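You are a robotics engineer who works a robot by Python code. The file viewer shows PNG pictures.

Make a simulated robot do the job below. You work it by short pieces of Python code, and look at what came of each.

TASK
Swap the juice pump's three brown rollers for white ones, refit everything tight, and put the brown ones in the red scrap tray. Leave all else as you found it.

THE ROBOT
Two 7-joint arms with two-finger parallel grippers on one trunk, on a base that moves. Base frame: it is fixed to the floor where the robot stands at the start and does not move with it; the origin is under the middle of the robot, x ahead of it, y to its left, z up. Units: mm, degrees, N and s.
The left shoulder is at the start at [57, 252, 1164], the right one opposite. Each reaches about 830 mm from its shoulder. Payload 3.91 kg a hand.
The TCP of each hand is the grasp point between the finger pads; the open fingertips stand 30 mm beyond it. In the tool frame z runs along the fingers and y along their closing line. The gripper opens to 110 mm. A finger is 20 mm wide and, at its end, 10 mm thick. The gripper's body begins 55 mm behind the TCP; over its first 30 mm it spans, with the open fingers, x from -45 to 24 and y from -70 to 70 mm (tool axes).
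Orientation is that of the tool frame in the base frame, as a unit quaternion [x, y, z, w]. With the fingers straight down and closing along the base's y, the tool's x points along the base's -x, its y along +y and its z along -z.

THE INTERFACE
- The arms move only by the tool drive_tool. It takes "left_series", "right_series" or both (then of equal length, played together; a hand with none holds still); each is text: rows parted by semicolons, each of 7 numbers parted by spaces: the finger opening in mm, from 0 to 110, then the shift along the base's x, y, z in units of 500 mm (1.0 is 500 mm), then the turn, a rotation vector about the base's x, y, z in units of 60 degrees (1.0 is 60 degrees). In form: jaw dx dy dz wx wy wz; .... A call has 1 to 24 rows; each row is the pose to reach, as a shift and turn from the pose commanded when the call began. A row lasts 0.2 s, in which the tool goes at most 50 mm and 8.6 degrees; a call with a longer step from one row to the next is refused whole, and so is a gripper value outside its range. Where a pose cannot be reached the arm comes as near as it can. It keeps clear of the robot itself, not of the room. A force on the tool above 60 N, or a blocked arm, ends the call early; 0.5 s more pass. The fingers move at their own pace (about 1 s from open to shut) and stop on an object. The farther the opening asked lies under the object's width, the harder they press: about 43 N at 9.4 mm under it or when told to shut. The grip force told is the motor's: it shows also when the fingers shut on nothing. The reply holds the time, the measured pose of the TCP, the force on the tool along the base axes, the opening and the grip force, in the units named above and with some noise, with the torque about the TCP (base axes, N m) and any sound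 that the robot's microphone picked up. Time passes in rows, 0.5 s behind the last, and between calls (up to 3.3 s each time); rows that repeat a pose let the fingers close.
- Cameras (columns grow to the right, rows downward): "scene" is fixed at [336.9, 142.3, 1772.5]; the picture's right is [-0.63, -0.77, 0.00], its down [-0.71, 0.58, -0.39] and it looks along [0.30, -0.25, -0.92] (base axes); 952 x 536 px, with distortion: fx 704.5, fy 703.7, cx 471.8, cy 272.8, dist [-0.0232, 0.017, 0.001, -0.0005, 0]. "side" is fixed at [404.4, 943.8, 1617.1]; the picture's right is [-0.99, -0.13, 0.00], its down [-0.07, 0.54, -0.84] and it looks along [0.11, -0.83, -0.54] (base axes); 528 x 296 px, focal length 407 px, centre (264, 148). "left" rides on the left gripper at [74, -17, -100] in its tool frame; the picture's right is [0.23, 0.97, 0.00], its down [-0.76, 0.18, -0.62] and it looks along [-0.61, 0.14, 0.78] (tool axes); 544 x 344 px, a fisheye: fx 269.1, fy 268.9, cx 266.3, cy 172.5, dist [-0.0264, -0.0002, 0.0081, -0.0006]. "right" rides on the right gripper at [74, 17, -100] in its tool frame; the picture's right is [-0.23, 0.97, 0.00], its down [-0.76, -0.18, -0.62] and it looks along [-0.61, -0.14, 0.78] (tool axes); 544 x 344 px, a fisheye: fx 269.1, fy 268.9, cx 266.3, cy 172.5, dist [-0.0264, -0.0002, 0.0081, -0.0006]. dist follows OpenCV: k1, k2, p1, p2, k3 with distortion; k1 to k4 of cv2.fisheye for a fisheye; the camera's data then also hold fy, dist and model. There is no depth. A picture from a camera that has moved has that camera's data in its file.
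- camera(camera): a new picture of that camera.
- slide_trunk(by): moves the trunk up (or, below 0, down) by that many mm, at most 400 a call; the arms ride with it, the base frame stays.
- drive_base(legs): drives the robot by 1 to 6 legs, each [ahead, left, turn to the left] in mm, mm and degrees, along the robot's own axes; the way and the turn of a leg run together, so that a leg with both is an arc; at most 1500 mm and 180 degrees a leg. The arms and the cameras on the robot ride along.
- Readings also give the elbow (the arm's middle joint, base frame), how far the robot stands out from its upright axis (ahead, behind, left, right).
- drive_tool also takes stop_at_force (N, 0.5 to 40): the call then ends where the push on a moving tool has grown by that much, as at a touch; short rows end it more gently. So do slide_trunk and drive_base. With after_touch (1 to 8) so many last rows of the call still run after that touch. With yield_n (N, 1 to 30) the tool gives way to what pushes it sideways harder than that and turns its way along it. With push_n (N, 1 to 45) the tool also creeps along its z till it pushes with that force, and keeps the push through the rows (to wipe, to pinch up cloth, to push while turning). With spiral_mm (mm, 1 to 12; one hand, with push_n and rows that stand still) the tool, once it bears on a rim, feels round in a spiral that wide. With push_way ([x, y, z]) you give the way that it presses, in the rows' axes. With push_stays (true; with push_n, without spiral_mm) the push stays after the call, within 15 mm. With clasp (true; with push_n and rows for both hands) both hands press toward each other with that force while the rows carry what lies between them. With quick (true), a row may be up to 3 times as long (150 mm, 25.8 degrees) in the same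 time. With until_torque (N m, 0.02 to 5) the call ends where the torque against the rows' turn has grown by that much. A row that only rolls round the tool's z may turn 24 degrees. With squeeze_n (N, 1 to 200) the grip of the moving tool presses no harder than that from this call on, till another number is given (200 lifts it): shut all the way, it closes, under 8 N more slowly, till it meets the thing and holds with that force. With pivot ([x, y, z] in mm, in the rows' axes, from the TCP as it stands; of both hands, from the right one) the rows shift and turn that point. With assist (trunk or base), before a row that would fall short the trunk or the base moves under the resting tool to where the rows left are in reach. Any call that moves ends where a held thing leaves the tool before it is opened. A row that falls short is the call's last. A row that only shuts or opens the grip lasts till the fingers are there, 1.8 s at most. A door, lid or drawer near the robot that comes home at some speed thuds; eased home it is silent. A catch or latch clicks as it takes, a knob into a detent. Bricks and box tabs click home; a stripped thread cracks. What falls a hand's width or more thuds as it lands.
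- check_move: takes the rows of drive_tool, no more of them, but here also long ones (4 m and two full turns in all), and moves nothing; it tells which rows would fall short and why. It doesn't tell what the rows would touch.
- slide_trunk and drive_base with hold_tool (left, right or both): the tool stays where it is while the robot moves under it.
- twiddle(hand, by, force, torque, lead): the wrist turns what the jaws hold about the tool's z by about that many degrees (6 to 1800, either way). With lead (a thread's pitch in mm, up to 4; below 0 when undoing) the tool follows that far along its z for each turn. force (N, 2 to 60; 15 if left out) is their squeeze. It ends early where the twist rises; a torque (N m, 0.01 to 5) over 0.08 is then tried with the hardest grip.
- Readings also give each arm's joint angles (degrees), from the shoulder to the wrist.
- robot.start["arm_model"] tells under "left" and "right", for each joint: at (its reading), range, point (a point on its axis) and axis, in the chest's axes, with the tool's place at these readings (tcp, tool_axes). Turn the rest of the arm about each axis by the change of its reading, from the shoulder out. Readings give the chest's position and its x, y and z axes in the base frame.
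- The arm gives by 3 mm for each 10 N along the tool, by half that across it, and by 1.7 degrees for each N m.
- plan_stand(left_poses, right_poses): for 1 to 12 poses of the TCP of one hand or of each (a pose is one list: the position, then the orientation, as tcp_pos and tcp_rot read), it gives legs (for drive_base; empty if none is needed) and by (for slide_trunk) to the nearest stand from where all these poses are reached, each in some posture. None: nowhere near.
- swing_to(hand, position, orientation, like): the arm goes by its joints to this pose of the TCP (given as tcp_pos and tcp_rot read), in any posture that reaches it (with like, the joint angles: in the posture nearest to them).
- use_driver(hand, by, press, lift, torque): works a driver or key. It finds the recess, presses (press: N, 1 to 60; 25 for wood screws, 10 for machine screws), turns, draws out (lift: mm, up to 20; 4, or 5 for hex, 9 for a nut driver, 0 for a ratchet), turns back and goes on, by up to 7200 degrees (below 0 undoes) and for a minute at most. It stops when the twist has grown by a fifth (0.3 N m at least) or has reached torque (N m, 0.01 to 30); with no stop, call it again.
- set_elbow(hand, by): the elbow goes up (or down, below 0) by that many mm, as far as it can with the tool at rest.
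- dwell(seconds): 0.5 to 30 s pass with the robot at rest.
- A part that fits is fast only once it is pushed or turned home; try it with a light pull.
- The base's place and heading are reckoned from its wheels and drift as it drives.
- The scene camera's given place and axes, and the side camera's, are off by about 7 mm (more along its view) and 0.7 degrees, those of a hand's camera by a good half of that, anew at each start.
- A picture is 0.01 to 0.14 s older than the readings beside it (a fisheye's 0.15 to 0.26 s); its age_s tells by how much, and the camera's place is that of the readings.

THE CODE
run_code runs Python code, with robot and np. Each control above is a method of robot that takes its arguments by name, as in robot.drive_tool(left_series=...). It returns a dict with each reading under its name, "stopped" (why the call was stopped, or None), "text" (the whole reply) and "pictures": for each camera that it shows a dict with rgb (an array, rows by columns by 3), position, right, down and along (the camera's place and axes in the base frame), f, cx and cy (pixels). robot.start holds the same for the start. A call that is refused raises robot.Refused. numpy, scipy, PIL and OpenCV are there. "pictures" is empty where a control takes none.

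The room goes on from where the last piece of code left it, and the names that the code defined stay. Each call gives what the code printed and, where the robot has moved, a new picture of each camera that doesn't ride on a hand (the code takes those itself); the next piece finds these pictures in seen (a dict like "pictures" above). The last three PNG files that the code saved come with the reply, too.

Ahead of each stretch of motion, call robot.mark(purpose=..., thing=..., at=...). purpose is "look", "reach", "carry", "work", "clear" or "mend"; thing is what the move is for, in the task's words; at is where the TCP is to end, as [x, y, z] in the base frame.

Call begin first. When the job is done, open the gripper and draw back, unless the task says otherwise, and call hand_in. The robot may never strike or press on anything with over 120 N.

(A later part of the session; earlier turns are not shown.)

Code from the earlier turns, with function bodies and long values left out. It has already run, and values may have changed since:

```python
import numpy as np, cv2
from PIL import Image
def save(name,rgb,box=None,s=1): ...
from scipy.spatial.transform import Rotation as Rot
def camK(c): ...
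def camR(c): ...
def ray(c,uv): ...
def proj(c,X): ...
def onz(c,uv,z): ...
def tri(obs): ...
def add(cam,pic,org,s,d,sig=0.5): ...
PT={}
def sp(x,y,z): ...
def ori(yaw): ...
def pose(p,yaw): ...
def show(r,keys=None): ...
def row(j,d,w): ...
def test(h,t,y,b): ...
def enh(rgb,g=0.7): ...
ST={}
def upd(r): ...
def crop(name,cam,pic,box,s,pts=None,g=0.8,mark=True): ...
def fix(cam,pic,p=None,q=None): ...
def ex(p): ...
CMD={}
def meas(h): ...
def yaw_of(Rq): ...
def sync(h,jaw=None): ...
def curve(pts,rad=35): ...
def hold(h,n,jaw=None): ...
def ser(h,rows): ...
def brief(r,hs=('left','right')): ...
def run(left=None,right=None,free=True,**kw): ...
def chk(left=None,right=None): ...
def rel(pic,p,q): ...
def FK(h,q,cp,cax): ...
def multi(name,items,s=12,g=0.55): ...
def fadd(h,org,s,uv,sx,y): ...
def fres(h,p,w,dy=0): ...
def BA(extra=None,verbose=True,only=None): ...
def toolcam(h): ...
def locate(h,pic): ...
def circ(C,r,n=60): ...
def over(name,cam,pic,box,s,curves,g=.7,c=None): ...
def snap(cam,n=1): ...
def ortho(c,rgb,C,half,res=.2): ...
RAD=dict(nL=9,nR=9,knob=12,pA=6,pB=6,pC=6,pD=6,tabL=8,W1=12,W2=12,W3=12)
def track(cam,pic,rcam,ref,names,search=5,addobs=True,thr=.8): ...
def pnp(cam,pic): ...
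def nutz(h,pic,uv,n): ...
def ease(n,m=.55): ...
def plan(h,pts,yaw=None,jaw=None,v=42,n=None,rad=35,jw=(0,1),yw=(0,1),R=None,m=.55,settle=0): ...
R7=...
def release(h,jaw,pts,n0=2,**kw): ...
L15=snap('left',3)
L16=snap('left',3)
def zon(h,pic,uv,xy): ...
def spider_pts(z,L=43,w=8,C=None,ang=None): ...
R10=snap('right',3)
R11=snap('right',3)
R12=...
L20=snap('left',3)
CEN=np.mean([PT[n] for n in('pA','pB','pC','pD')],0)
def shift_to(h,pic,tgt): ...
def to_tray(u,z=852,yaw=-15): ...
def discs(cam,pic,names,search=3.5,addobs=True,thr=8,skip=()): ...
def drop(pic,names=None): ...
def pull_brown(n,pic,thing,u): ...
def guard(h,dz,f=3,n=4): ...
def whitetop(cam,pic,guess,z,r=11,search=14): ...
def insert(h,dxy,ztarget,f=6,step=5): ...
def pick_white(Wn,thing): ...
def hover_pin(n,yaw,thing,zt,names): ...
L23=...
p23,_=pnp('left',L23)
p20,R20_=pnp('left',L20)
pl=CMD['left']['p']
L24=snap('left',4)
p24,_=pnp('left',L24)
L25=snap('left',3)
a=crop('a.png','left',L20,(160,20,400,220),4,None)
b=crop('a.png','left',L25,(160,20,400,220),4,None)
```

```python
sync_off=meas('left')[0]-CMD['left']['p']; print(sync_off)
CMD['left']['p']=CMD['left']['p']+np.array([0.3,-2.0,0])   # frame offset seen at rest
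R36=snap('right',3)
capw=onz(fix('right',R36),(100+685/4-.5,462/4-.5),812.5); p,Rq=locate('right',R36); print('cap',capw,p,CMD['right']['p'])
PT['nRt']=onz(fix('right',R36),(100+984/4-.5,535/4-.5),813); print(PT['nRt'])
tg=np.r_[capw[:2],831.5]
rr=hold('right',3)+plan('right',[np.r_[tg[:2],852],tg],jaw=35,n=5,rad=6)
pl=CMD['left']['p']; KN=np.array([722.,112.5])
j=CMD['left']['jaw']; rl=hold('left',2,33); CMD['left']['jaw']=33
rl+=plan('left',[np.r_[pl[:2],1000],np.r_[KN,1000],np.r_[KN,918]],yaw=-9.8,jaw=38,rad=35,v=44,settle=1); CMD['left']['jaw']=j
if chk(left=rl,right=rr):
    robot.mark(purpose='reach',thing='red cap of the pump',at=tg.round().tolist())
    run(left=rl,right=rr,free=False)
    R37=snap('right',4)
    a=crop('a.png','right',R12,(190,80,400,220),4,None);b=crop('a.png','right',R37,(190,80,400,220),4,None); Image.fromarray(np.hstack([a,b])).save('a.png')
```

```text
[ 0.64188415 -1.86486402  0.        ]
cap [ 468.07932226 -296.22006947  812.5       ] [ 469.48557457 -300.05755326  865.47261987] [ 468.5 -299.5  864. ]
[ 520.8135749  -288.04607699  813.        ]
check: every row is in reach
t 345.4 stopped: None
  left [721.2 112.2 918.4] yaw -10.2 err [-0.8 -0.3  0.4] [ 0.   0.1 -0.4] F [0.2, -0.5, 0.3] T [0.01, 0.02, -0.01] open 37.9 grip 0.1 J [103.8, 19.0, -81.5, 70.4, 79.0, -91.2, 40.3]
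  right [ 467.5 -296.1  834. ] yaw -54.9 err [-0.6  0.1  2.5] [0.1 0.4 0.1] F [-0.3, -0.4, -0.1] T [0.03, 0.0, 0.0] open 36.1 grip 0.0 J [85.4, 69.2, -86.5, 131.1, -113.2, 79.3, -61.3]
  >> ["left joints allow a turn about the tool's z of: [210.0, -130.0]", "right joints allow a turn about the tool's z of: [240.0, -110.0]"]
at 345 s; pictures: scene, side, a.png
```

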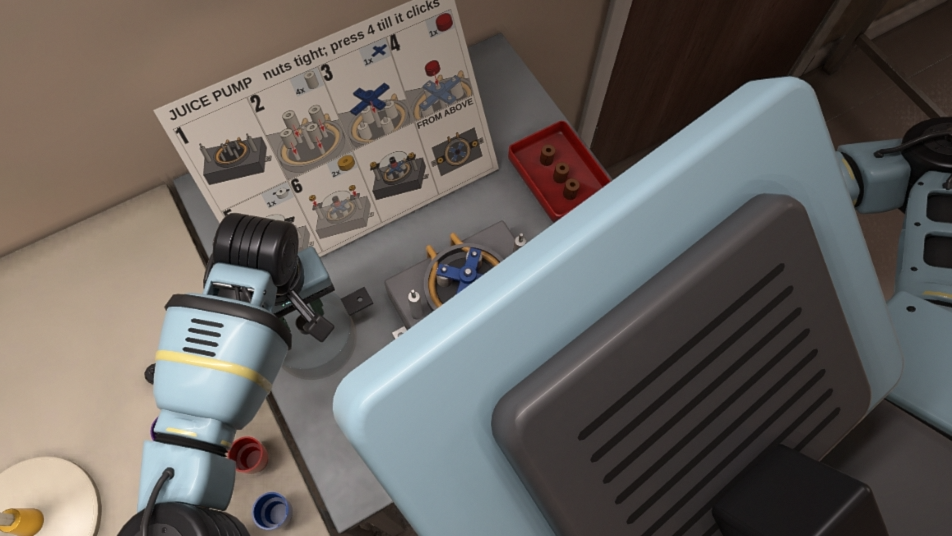

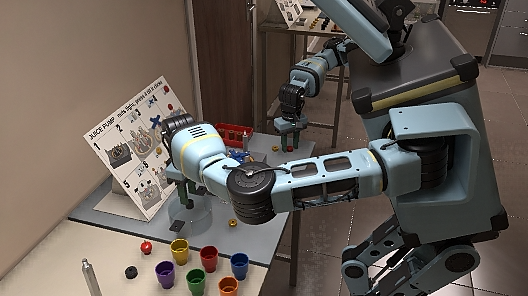

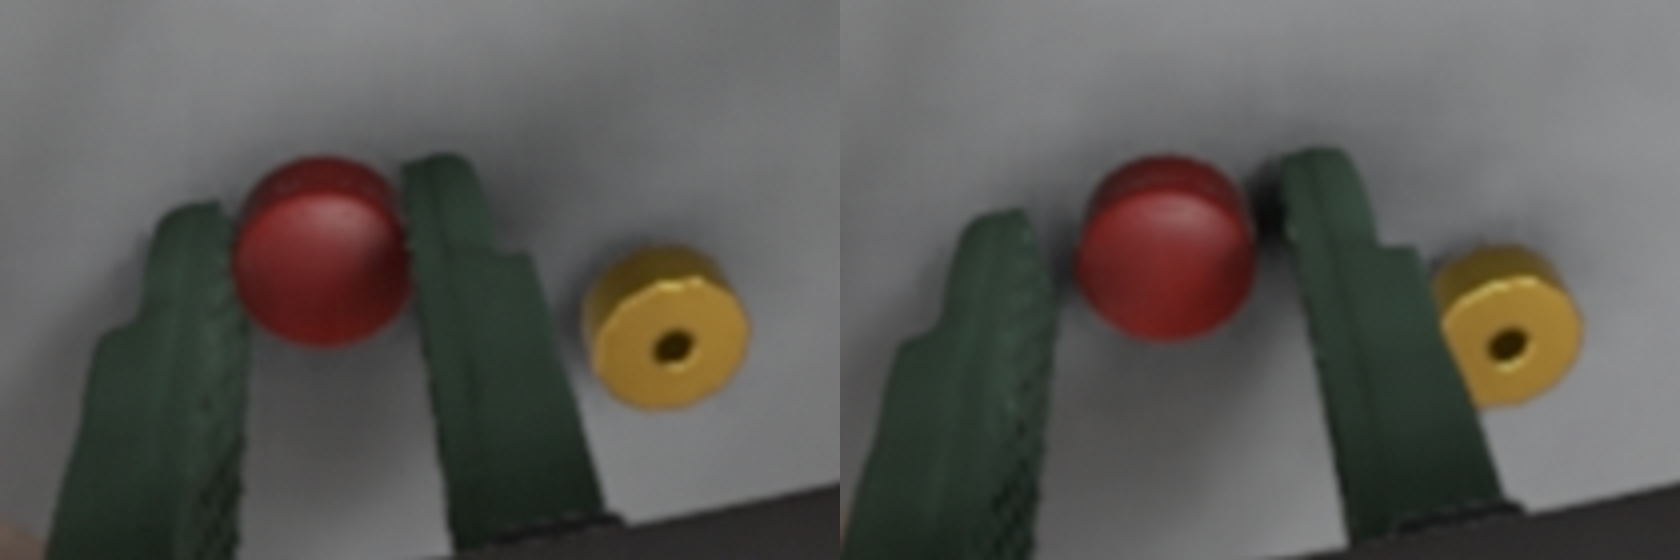

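```python
robot.mark(purpose='reach',thing='red cap of the pump',at=[468,-296,832])
r=run(right=hold('right',1,0),squeeze_n=43,free=False)
R38=snap('right',3); L26=snap('left',4)
kn=np.array([722,112.5,872.7])
over('a.png','left',L26,(60,0,460,230),4,[circ(kn,11),circ(kn-[0,0,19],11)]);
```

```text
t 346.0 stopped: None
  right [ 467.5 -296.   834. ] yaw -54.9 err [-0.6  0.2  2.5] [0.1 0.4 0.1] F [0.0, -0.9, 0.1] T [-0.02, -0.02, -0.02] open 25.1 grip 43.0 J [85.4, 69.2, -86.5, 131.1, -113.2, 79.4, -61.3]
  >> ["right joints allow a turn about the tool's z of: [240.0, -110.0]"]
at 346 s; pictures: scene, side, a.png
```

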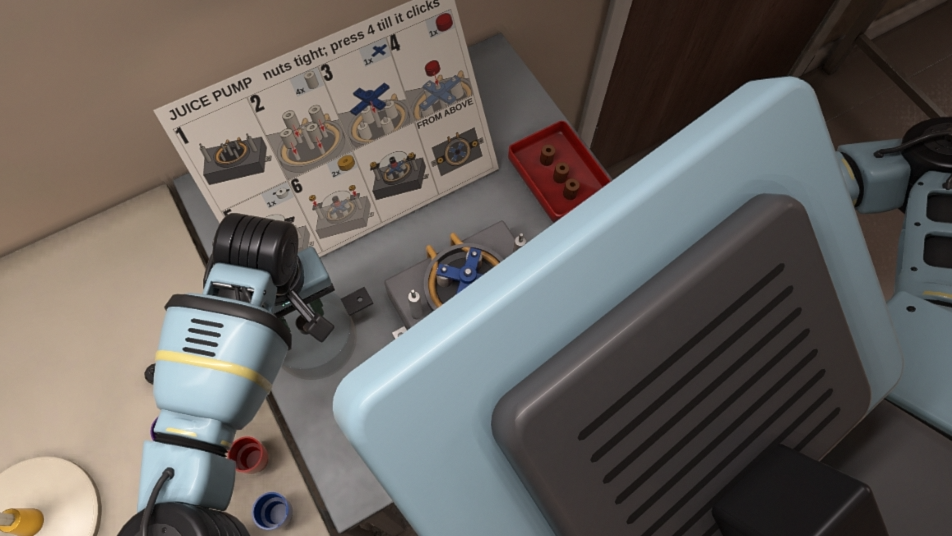

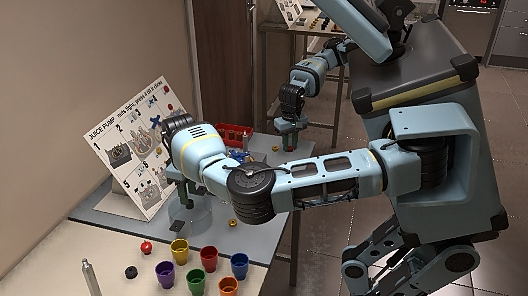

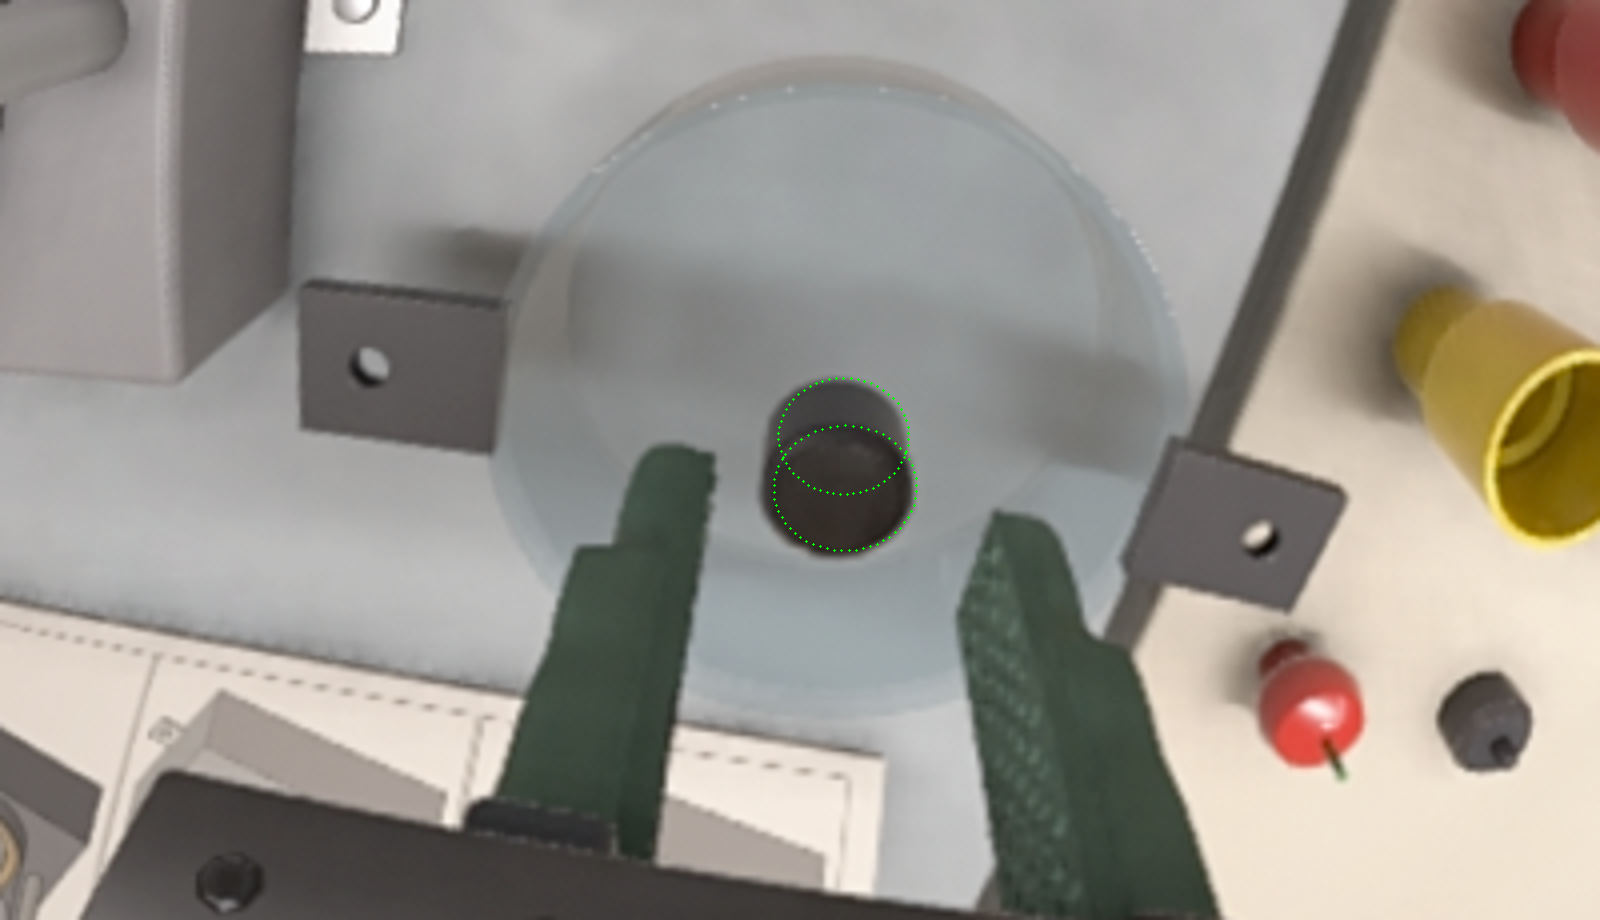

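```python
knw=onz(fix('left',L26),(60+837/4-.5,494/4-.5),872.7); p,Rq=locate('left',L26); print(knw,p,CMD['left']['p'])
tg=np.r_[knw[:2]+.5*(CMD['left']['p']-p)[:2],888.5]
rl=plan('left',[np.r_[tg[:2],905],tg],jaw=33,n=5,rad=6)
pr=CMD['right']['p']; tr_=np.r_[CEN[:2],950]
rr=plan('right',[np.r_[pr[:2],1000],np.r_[CEN[:2],1000],tr_],rad=40,v=42,settle=2)
if chk(left=rl,right=rr):
    robot.mark(purpose='carry',thing='red cap of the pump',at=[625,-98,938])
    run(left=rl,right=rr,free=False)
    R39=snap('right',4); L27=snap('left',4)
    discs('right',R39,['pA','pC','pD','sL'],thr=30); p,Rq=pnp('right',R39); print(p-CEN)
    a=crop('a.png','right',R11,(160,0,400,220),4,None);b=crop('a.png','right',R39,(160,0,400,220),4,PT); Image.fromarray(np.hstack([a,b])).save('a.png')
    a=crop('b.png','left',L15,(100,60,440,200),4,None);b=crop('b.png','left',L27,(100,60,440,200),4,None); Image.fromarray(np.vstack([a,b])).save('b.png')
```

```text
[722.80660386 111.30273025 872.7       ] [721.38847316 112.0209754  918.51951894] [722.  112.5 918. ]
check: every row is in reach
t 349.3 stopped: None
  left [721.4 109.8 889.2] yaw -10.2 err [-1.7 -1.7  0.7] [ 0.   0.1 -0.4] F [0.1, -0.3, -0.7] T [0.03, -0.03, 0.01] open 33.9 grip 0.0 J [102.2, 18.3, -83.8, 68.5, 78.5, -87.8, 39.5]
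  right [ 627.2 -100.   953.3] yaw -54.8 err [ 2.3 -1.8  3.3] [0.  0.3 0.2] F [0.4, 0.3, 0.0] T [0.0, 0.02, 0.01] open 25.1 grip 43.3 J [104.6, 26.3, -80.4, 96.6, -97.8, 96.3, -56.0]
  >> ["left joints allow a turn about the tool's z of: [210.0, -130.0]", "right joints allow a turn about the tool's z of: [230.0, -110.0]"]
discs {'pA': ([0.0, -1.2], 64, np.True_), 'pC': ([0.2, -0.6], 54, np.True_), 'pD': ([0.4, -1.2], 85, np.True_), 'sL': ([0.4, -1.0], 91, np.True_)}
pnp n=4 tool [626.5 -98.3 953.1] yaw -54.83 [-0.005  -0.0002 -1.    ] rms 0.28 reading [ 627.2 -100.   953.3]
[ 1.53745895 -0.08895403 55.99240443]
at 349 s; pictures: scene, side, a.png, b.png
```

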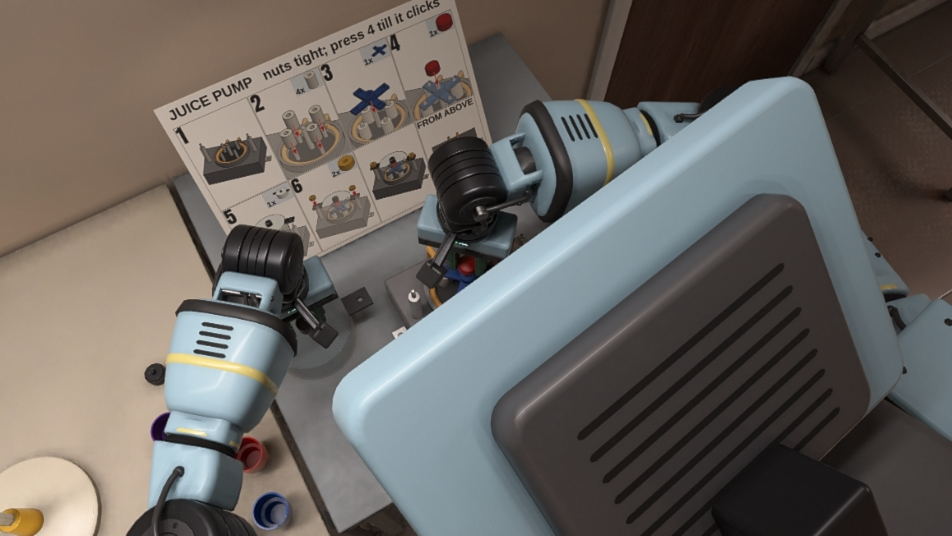

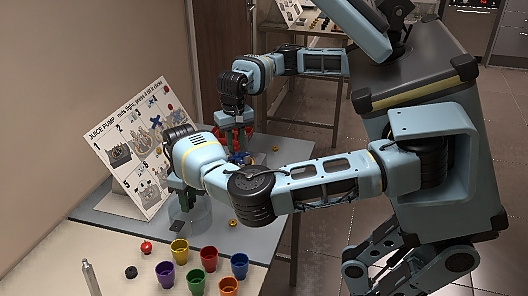

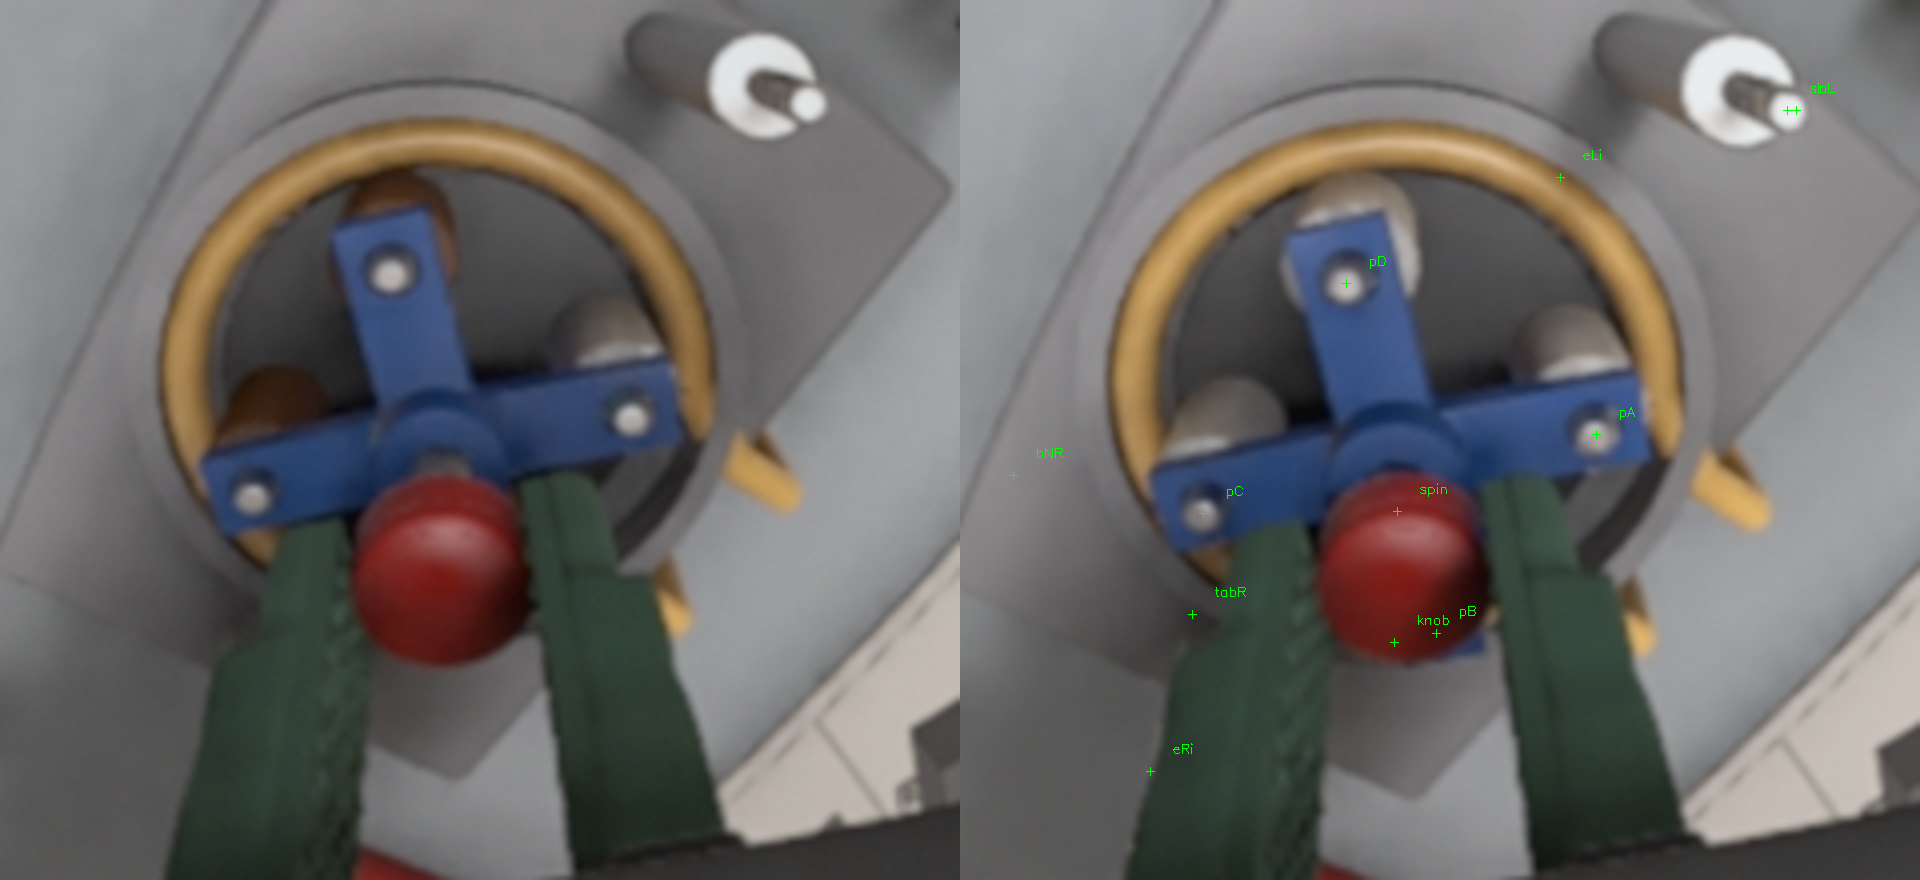

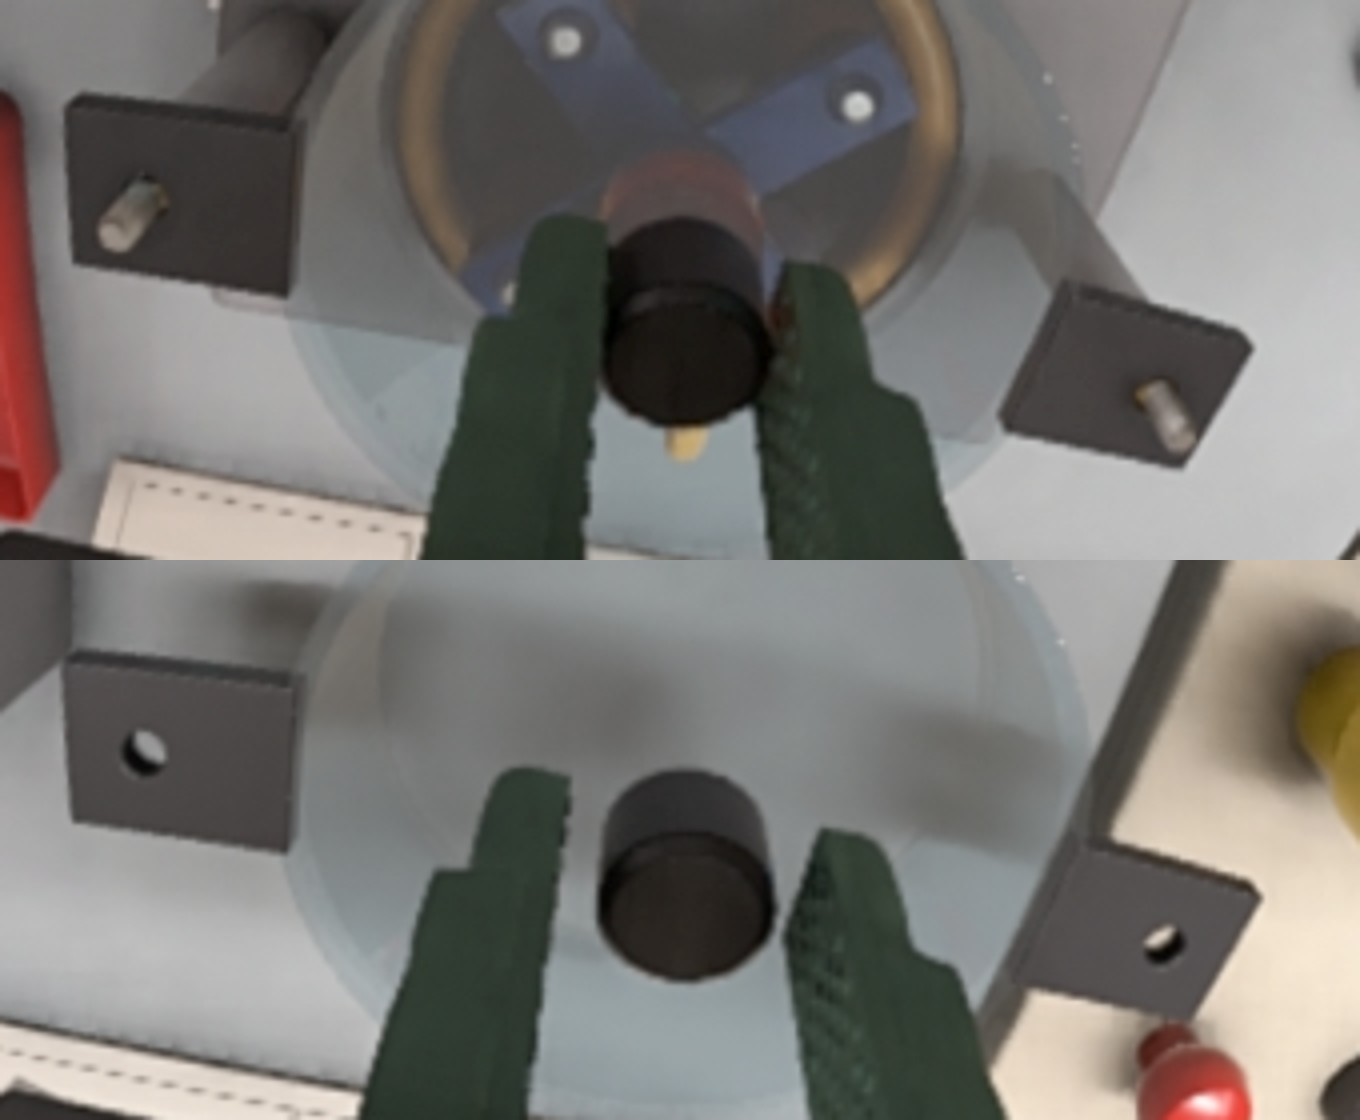

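```python
robot.mark(purpose='carry',thing='red cap of the pump',at=[625,-98,938])
CMD['right']['p']=CMD['right']['p']+[0,0,2.7]
r=insert('right',[-.9,.5],935,f=8,step=3)
R40=snap('right',3)
discs('right',R40,['pA','pC','pD','sL'],thr=30); p,Rq=pnp('right',R40); print(p-CEN)
a=crop('a.png','right',R10,(160,0,400,220),4,None);b=crop('a.png','right',R40,(160,0,400,220),4,None); Image.fromarray(np.hstack([a,b])).save('a.png')
```

```text
t 351.2 stopped: stopped in row 6 (right hand): the force on the tool changed by as much as was asked; the commanded pose now lies on the row's line, as far along as the tool got
  right [623.1 -97.7 939.8] yaw -54.8 err [-0.9 -0.   4.8] [0.2 0.3 0.2] F [-3.0, 0.4, -1.9] T [0.05, 0.0, 0.0] open 25.1 grip 43.0 J [103.4, 26.3, -81.1, 96.9, -98.9, 95.1, -55.8]
  >> ["right joints allow a turn about the tool's z of: [230.0, -110.0]", 'heard: snap', "stopped in row 6 (right hand): the force on the tool changed by as much as was asked; the commanded pose now lies on the row's line, as far along as the tool got"]
discs {'pA': ([-1.2, -1.0], 55, np.True_), 'pC': ([-1.0, -0.2], 31, np.True_), 'pD': ([-0.6, -0.8], 79, np.True_), 'sL': ([-0.6, -0.8], 93, np.True_)}
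pnp n=4 tool [624.2 -96.7 939.7] yaw -54.75 [-0.006   0.0026 -1.    ] rms 0.38 reading [623.1 -97.7 939.8]
[-0.76135243  1.43217272 42.58148373]
at 351 s; pictures: scene, side, a.png
```

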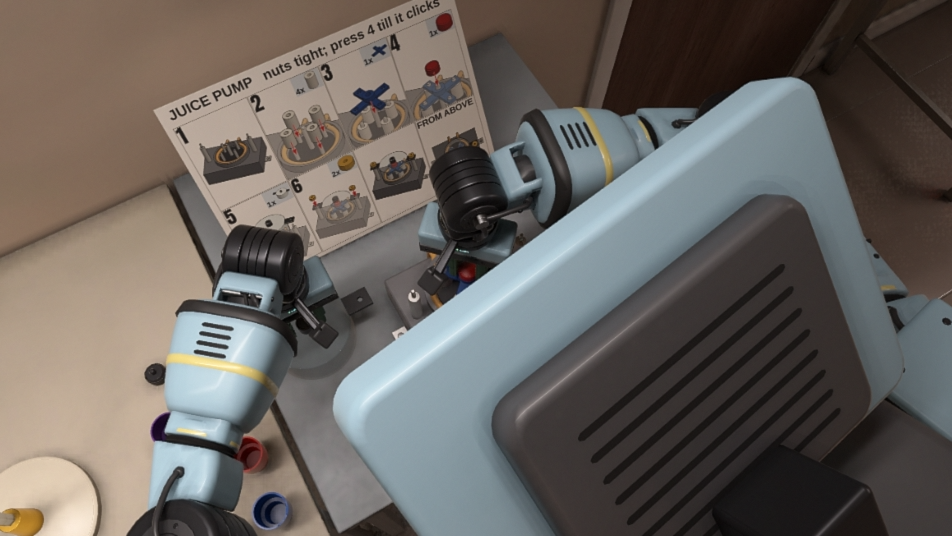

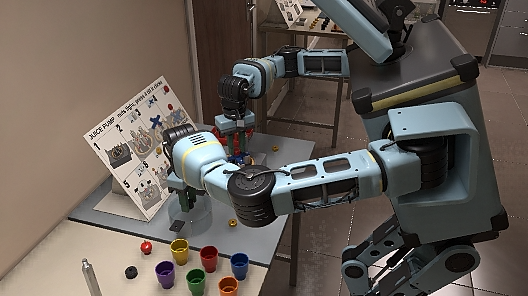

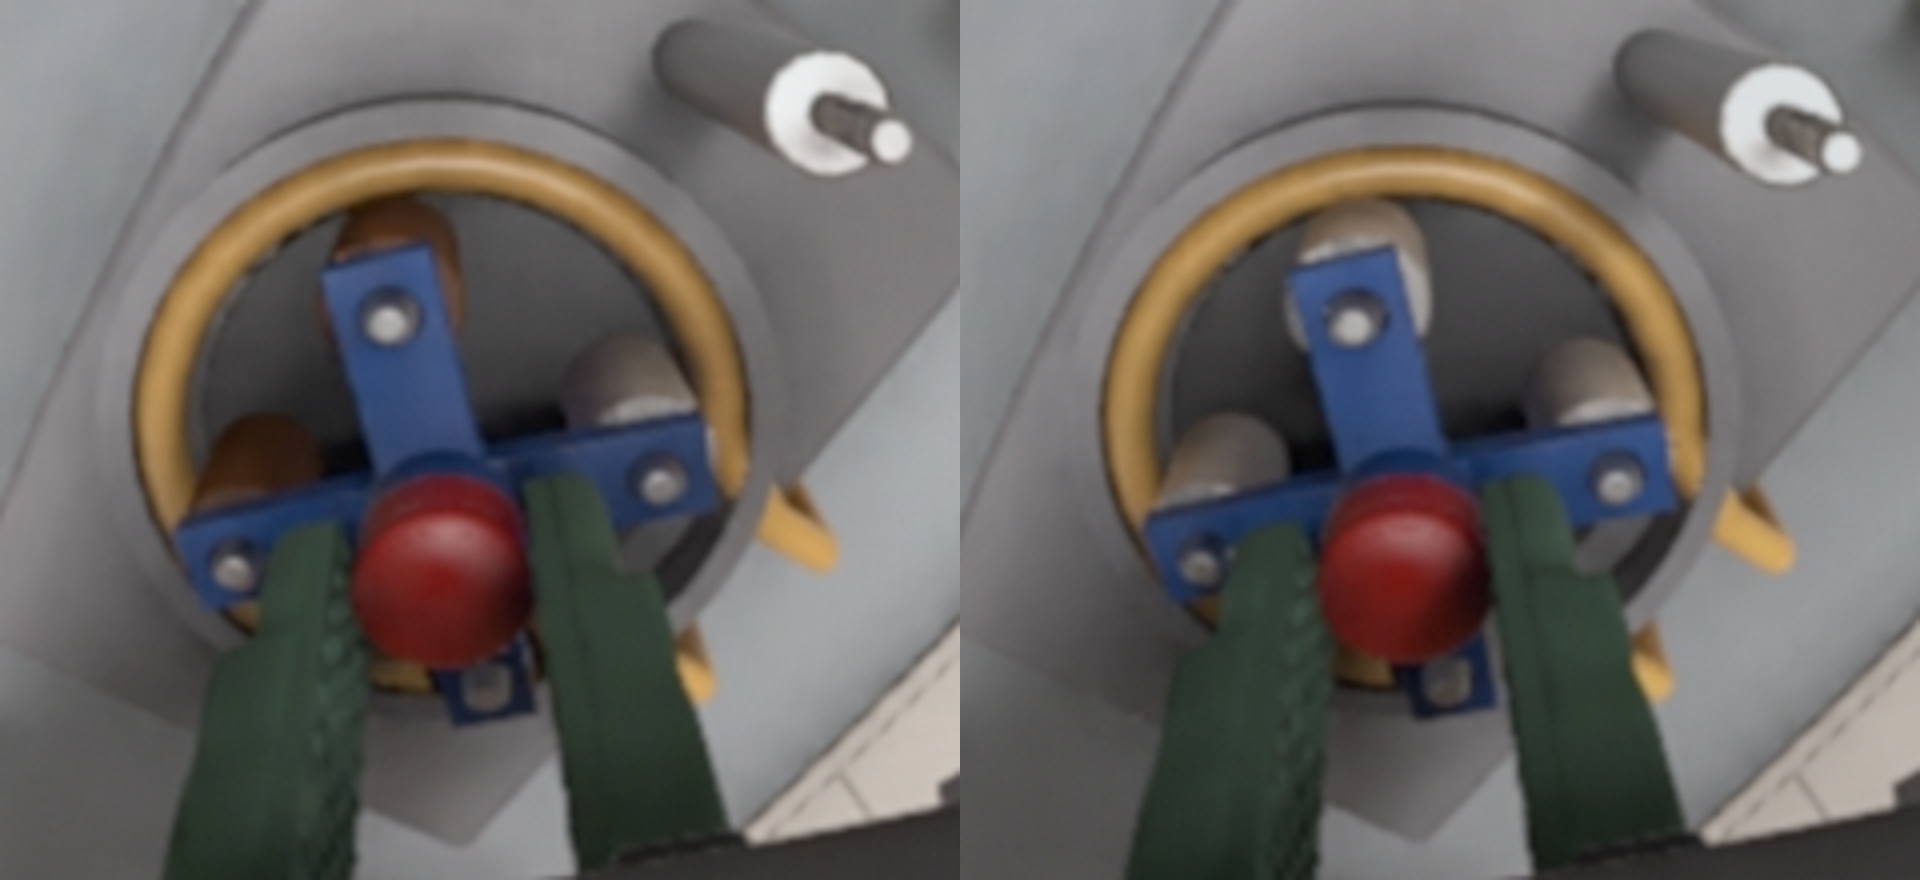

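```python
robot.mark(purpose='work',thing='red cap of the pump',at=[624,-97,939])
c=CMD['right']['p'].copy()
r=run(right=plan('right',[c-[0,0,5]],n=2,settle=2),free=False); print(r.get('right_mean force'))
r=run(right=plan('right',[c+[0,0,1.0]],n=3,settle=2),free=False); print(r.get('right_mean force'))
R41=snap('right',3)
discs('right',R41,['pA','pC','pD','sL'],thr=30); p,Rq=pnp('right',R41)
```

```text
t 352.0 stopped: None
  right [623.1 -97.7 939.8] yaw -54.8 err [-0.9 -0.   5. ] [0.2 0.3 0.2] F [-2.6, -0.3, 11.8] T [-0.01, 0.07, -0.01] open 25.1 grip 42.8 J [103.3, 26.3, -81.1, 96.8, -99.0, 95.1, -55.8]
  >> ["right joints allow a turn about the tool's z of: [230.0, -110.0]"]
[-3.15, -0.18, 10.81]
t 353.1 stopped: None
  right [623.1 -97.7 939.8] yaw -54.8 err [-0.9 -0.  -1. ] [0.2 0.3 0.2] F [-1.6, 1.7, -3.9] T [0.06, 0.02, -0.02] open 25.1 grip 43.0 J [103.4, 26.3, -81.0, 97.0, -98.9, 95.2, -55.7]
  >> ["right joints allow a turn about the tool's z of: [230.0, -110.0]"]
[-2.0, 1.69, -4.38]
discs {'pA': ([-1.2, -1.0], 59, np.True_), 'pC': ([-1.0, -0.2], 34, np.True_), 'pD': ([-0.6, -0.8], 82, np.True_), 'sL': ([-0.6, -0.8], 96, np.True_)}
pnp n=4 tool [624.2 -96.7 939.7] yaw -54.75 [-0.0058  0.0025 -1.    ] rms 0.38 reading [623.1 -97.7 939.8]
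at 353 s; pictures: scene, side
```

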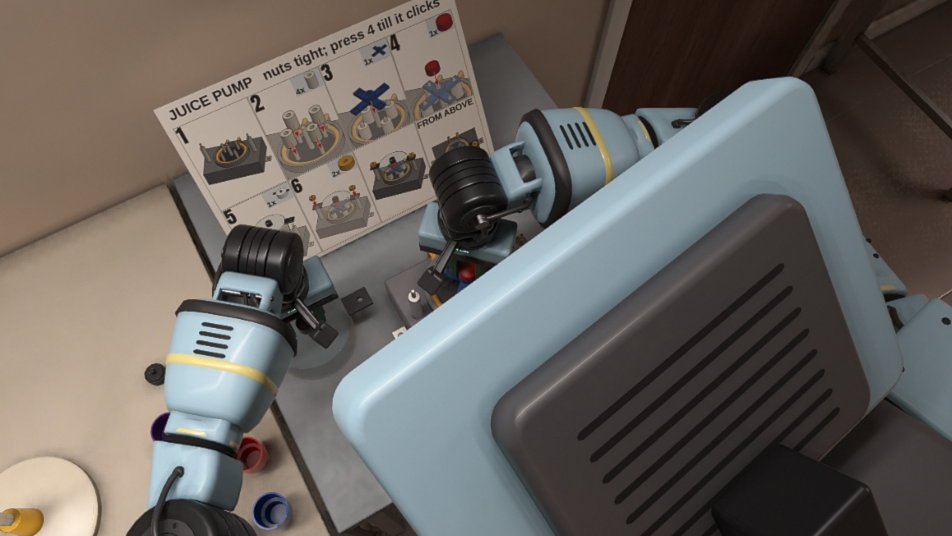

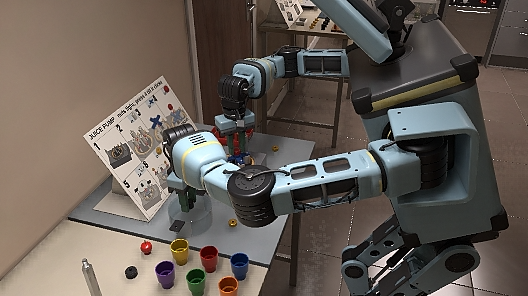

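```python
robot.mark(purpose='reach',thing='pump cover',at=[722,110,889])
r=run(left=hold('left',3,0),right=hold('right',3,36),squeeze_n=35,free=False)
L28=snap('left',3)
assert 21<r['left_opening']<25 and r['right_opening']>32
pl=CMD['left']['p']; pr=CMD['right']['p']
LOFF=np.array([1.0,0.8,0])   # command frame minus actual
KT=np.array([624.3,-98.1,984.5])
rl=hold('left',1)+plan('left',[np.r_[pl[:2],1070],np.r_[(KT+LOFF)[:2],1070],KT+LOFF],yaw=-9.4,n=18,rad=32,settle=2)
NRW=PT['nRt']
rr=plan('right',[np.r_[pr[:2],1000],np.r_[NRW[:2],985],np.r_[NRW[:2],864]],jaw=38,rad=40,n=12)
if chk(left=rl,right=rr):
    robot.mark(purpose='carry',thing='pump cover',at=[624,-98,961])
    run(left=rl,right=rr,free=False); print(ST['left_elbow'],ST['right_elbow'])
    L29=snap('left',4); R42=snap('right',4)
    a=crop('a.png','left',L16,(60,10,460,190),4,None);b=crop('a.png','left',L29,(60,10,460,190),4,PT); Image.fromarray(np.vstack([a,b])).save('a.png')
    over('b.png','right',R42,(160,40,400,220),4,[circ(NRW,12)])
```

```text
t 354.7 stopped: None
  left [722.6 111.4 887.9] yaw -10.2 err [-0.5 -0.1 -0.6] [ 0.   0.1 -0.4] F [0.8, -0.5, -0.4] T [0.02, 0.03, -0.01] open 22.8 grip 33.8 J [102.1, 18.3, -83.8, 68.5, 78.5, -87.8, 39.5]
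  right [623.1 -97.6 939.8] yaw -55.0 err [-0.9  0.1 -1. ] [ 0.1  0.2 -0. ] F [0.2, 0.3, -0.1] T [0.01, 0.03, 0.0] open 35.9 grip 0.1 J [103.4, 26.3, -81.1, 97.0, -99.0, 95.2, -55.6]
  >> ["left joints allow a turn about the tool's z of: [210.0, -130.0]", "right joints allow a turn about the tool's z of: [230.0, -110.0]"]
check: every row is in reach
t 359.0 stopped: None
  left [624.8 -97.9 982.7] yaw -9.8 err [-0.5 -0.6 -1.8] [-0.2  0.  -0.4] F [0.0, 0.2, -2.7] T [-0.03, -0.03, 0.0] open 22.8 grip 33.5 J [110.5, -5.5, -82.1, 69.3, 83.4, -96.2, 64.4]
  right [ 523.  -291.2  865. ] yaw -54.9 err [ 2.2 -3.2  1. ] [-0.1  0.1  0.1] F [-0.3, 0.8, -0.3] T [0.0, -0.01, 0.02] open 36.9 grip 0.1 J [91.1, 63.8, -82.8, 123.2, -106.1, 84.2, -65.5]
  >> ["left joints allow a turn about the tool's z of: [230.0, -110.0]", "right joints allow a turn about the tool's z of: [240.0, -100.0]"]
[513.3, 187.3, 1140.4] [344.4, -540.3, 1095.7]
at 359 s; pictures: scene, side, a.png, b.png
```

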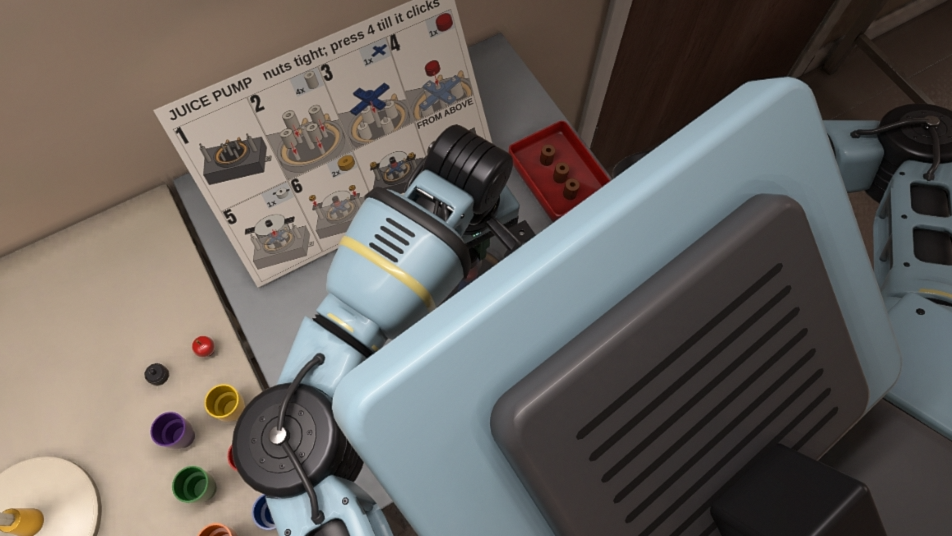

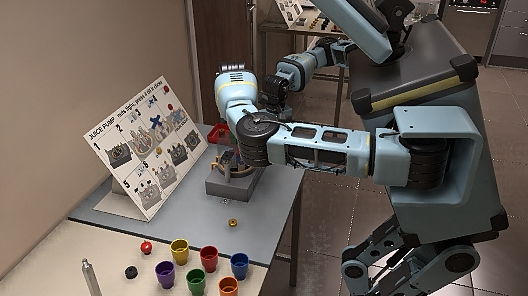

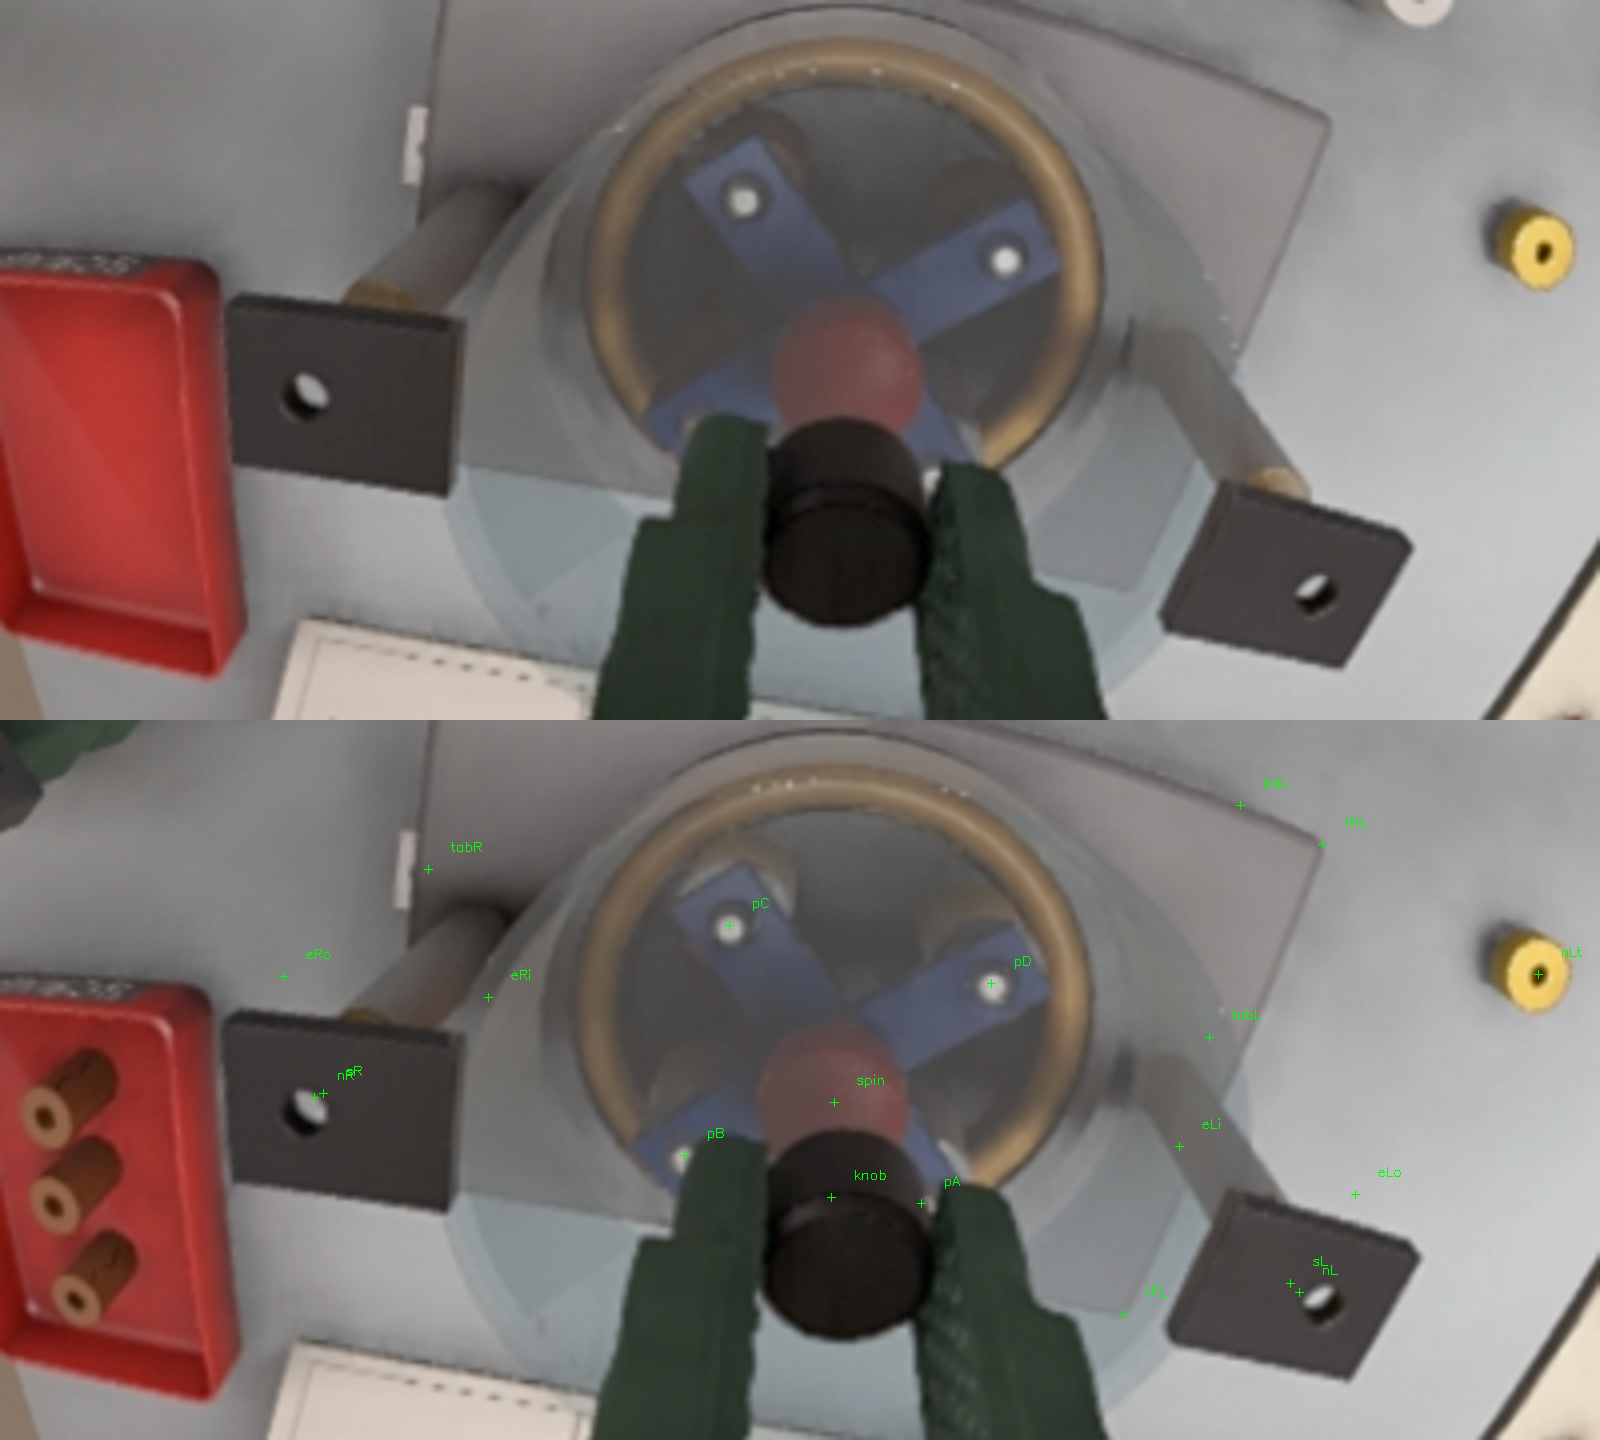

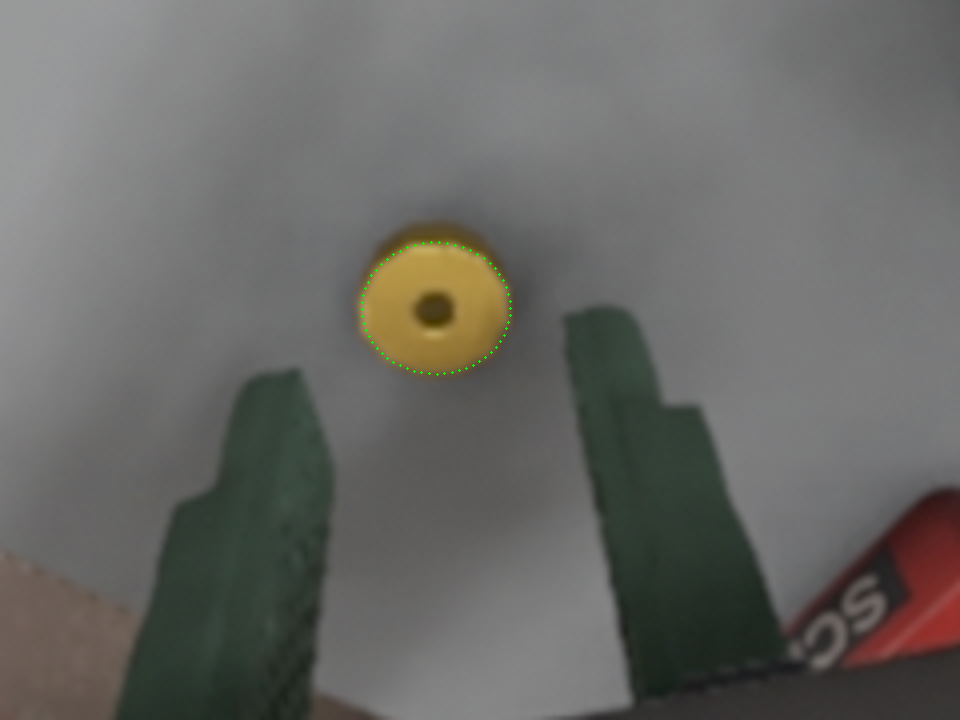

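```python
add('left',L29,(60,10),4,dict(pC=(730,929-720),pD=(991,988-720),pB=(685,1160-720),nLt=(1538,975-720),tNL=(1323,847-720)),.45)
p29,Rq29=pnp('left',L29)
m=toolcam('left')
def tz(uv,z,m=m): 
    o,d=ray(m,uv); return o+d*(z-o[2])/d[2]
def px(x,y): return (60+x/4-.5,10+y/4-.5)
h0=[tz(px(306,397),32.6),tz(px(1316,593),32.6)]
for z in(32.6,31.9,31.2):
    h1=[tz(px(305,1113-720),z),tz(px(1323,1303-720),z)]; print(z,np.linalg.norm(h1[0]-h1[1]),np.linalg.norm(h0[0]-h0[1]),np.round(h1,1).tolist())
print(np.round(h0,1))
p15,Rq15=locate('left',L15)
w0=np.array([p15+Rq15.apply(h) for h in h0]); h1=[tz(px(305,1113-720),31.7),tz(px(1323,1303-720),31.7)]
w1=np.array([p29+Rq29.apply(h) for h in h1]); print('seated',w0.round(1),'now',w1.round(1),'diff',(w1-w0).round(1),'nuts',PT['nR'].round(1),PT['nL'].round(1))
```

```text
pnp n=5 tool [623.6 -96.9 982.3] yaw -9.69 [ 0.0001 -0.0014 -1.    ] rms 0.19 reading [624.8 -97.9 982.7]
32.6 161.49072814751975 161.06037755193367 [[1.0, -81.0, 32.6], [2.6, 80.5, 32.6]]
31.9 160.64271294708064 161.06037755193367 [[1.4, -80.6, 31.9], [2.9, 80.0, 31.9]]
31.2 159.79469774664153 161.06037755193367 [[1.7, -80.3, 31.2], [3.3, 79.5, 31.2]]
[[  0.3 -80.8  32.6]
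 [  0.4  80.3  32.6]]
seated [[ 610.2 -177.9  929. ]
 [ 637.4  -19.2  928.7]] now [[ 608.6 -176.1  950.7]
 [ 634.1  -17.7  950.5]] diff [[-1.6  1.8 21.7]
 [-3.3  1.5 21.7]] nuts [ 610.9 -178.8  941.8] [638.7 -17.3 941.8]
at 359 s; pictures: none, as the robot has not moved
```

```python
pl=CMD['left']['p']; Rn=Rot.from_euler('z',-.6,degrees=True)*CMD['left']['R']
rl=plan('left',[pl+[2.2,-1.4,-2.2]],R=Rn,n=2)
nw=onz(fix('right',R42),(160+434/4-.5,40+311/4-.5),813); p,Rq=locate('right',R42); print(nw,p,CMD['right']['p'])
tg=np.r_[nw[:2],833.0]
rr=plan('right',[np.r_[tg[:2],852],tg],jaw=33,n=4,rad=6,settle=1)
robot.mark(purpose='carry',thing='pump cover',at=[626,-98,961])
run(left=rl,right=rr,free=False)
L30=snap('left',4); R43=snap('right',4)
track('left',L30,'left',L29,['pC','pD','nLt','tNL']); p30,Rq30=pnp('left',L30)
w1=np.array([p30+Rq30.apply(h) for h in h1]); print('diff',(w1-w0).round(1))
a=crop('b.png','right',R7,(190,80,400,220),4,None);b=crop('b.png','right',R43,(190,80,400,220),4,None); Image.fromarray(np.hstack([a,b])).save('b.png')
```

```text
[ 520.61576    -288.34826954  813.        ] [ 523.0983833  -290.48964949  864.65487282] [ 520.8135749  -288.04607699  864.        ]
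t 360.5 stopped: None
  left [625.5 -97.5 981.4] yaw -10.3 err [-2.   1.2 -0.9] [-0.1  0.  -0.3] F [0.3, -0.1, -0.9] T [0.01, 0.0, 0.01] open 22.8 grip 33.2 J [110.4, -5.7, -82.2, 68.7, 83.3, -96.1, 63.6]
  right [ 521.3 -289.5  833.2] yaw -54.9 err [ 0.7 -1.2  0.2] [-0.2  0.1  0.1] F [-0.3, -0.1, -0.5] T [0.0, 0.02, 0.0] open 32.9 grip 0.1 J [87.6, 62.6, -84.4, 121.4, -110.0, 81.1, -65.4]
  >> ["left joints allow a turn about the tool's z of: [230.0, -110.0]", "right joints allow a turn about the tool's z of: [240.0, -110.0]"]
track {'pC': ([0.6, 0.0], 0.98), 'pD': ([0.6, 0.4], 0.98), 'nLt': ([0.4, 0.8], 0.99), 'tNL': ([0.4, 0.4], 0.99)}
pnp n=4 tool [624.7 -97.7 981.2] yaw -10.18 [ 0.0015 -0.0025 -1.    ] rms 0.1 reading [625.5 -97.5 981.4]
diff [[-1.1  1.1 20.7]
 [-1.5  0.5 20.6]]
at 360 s; pictures: scene, side, b.png
```

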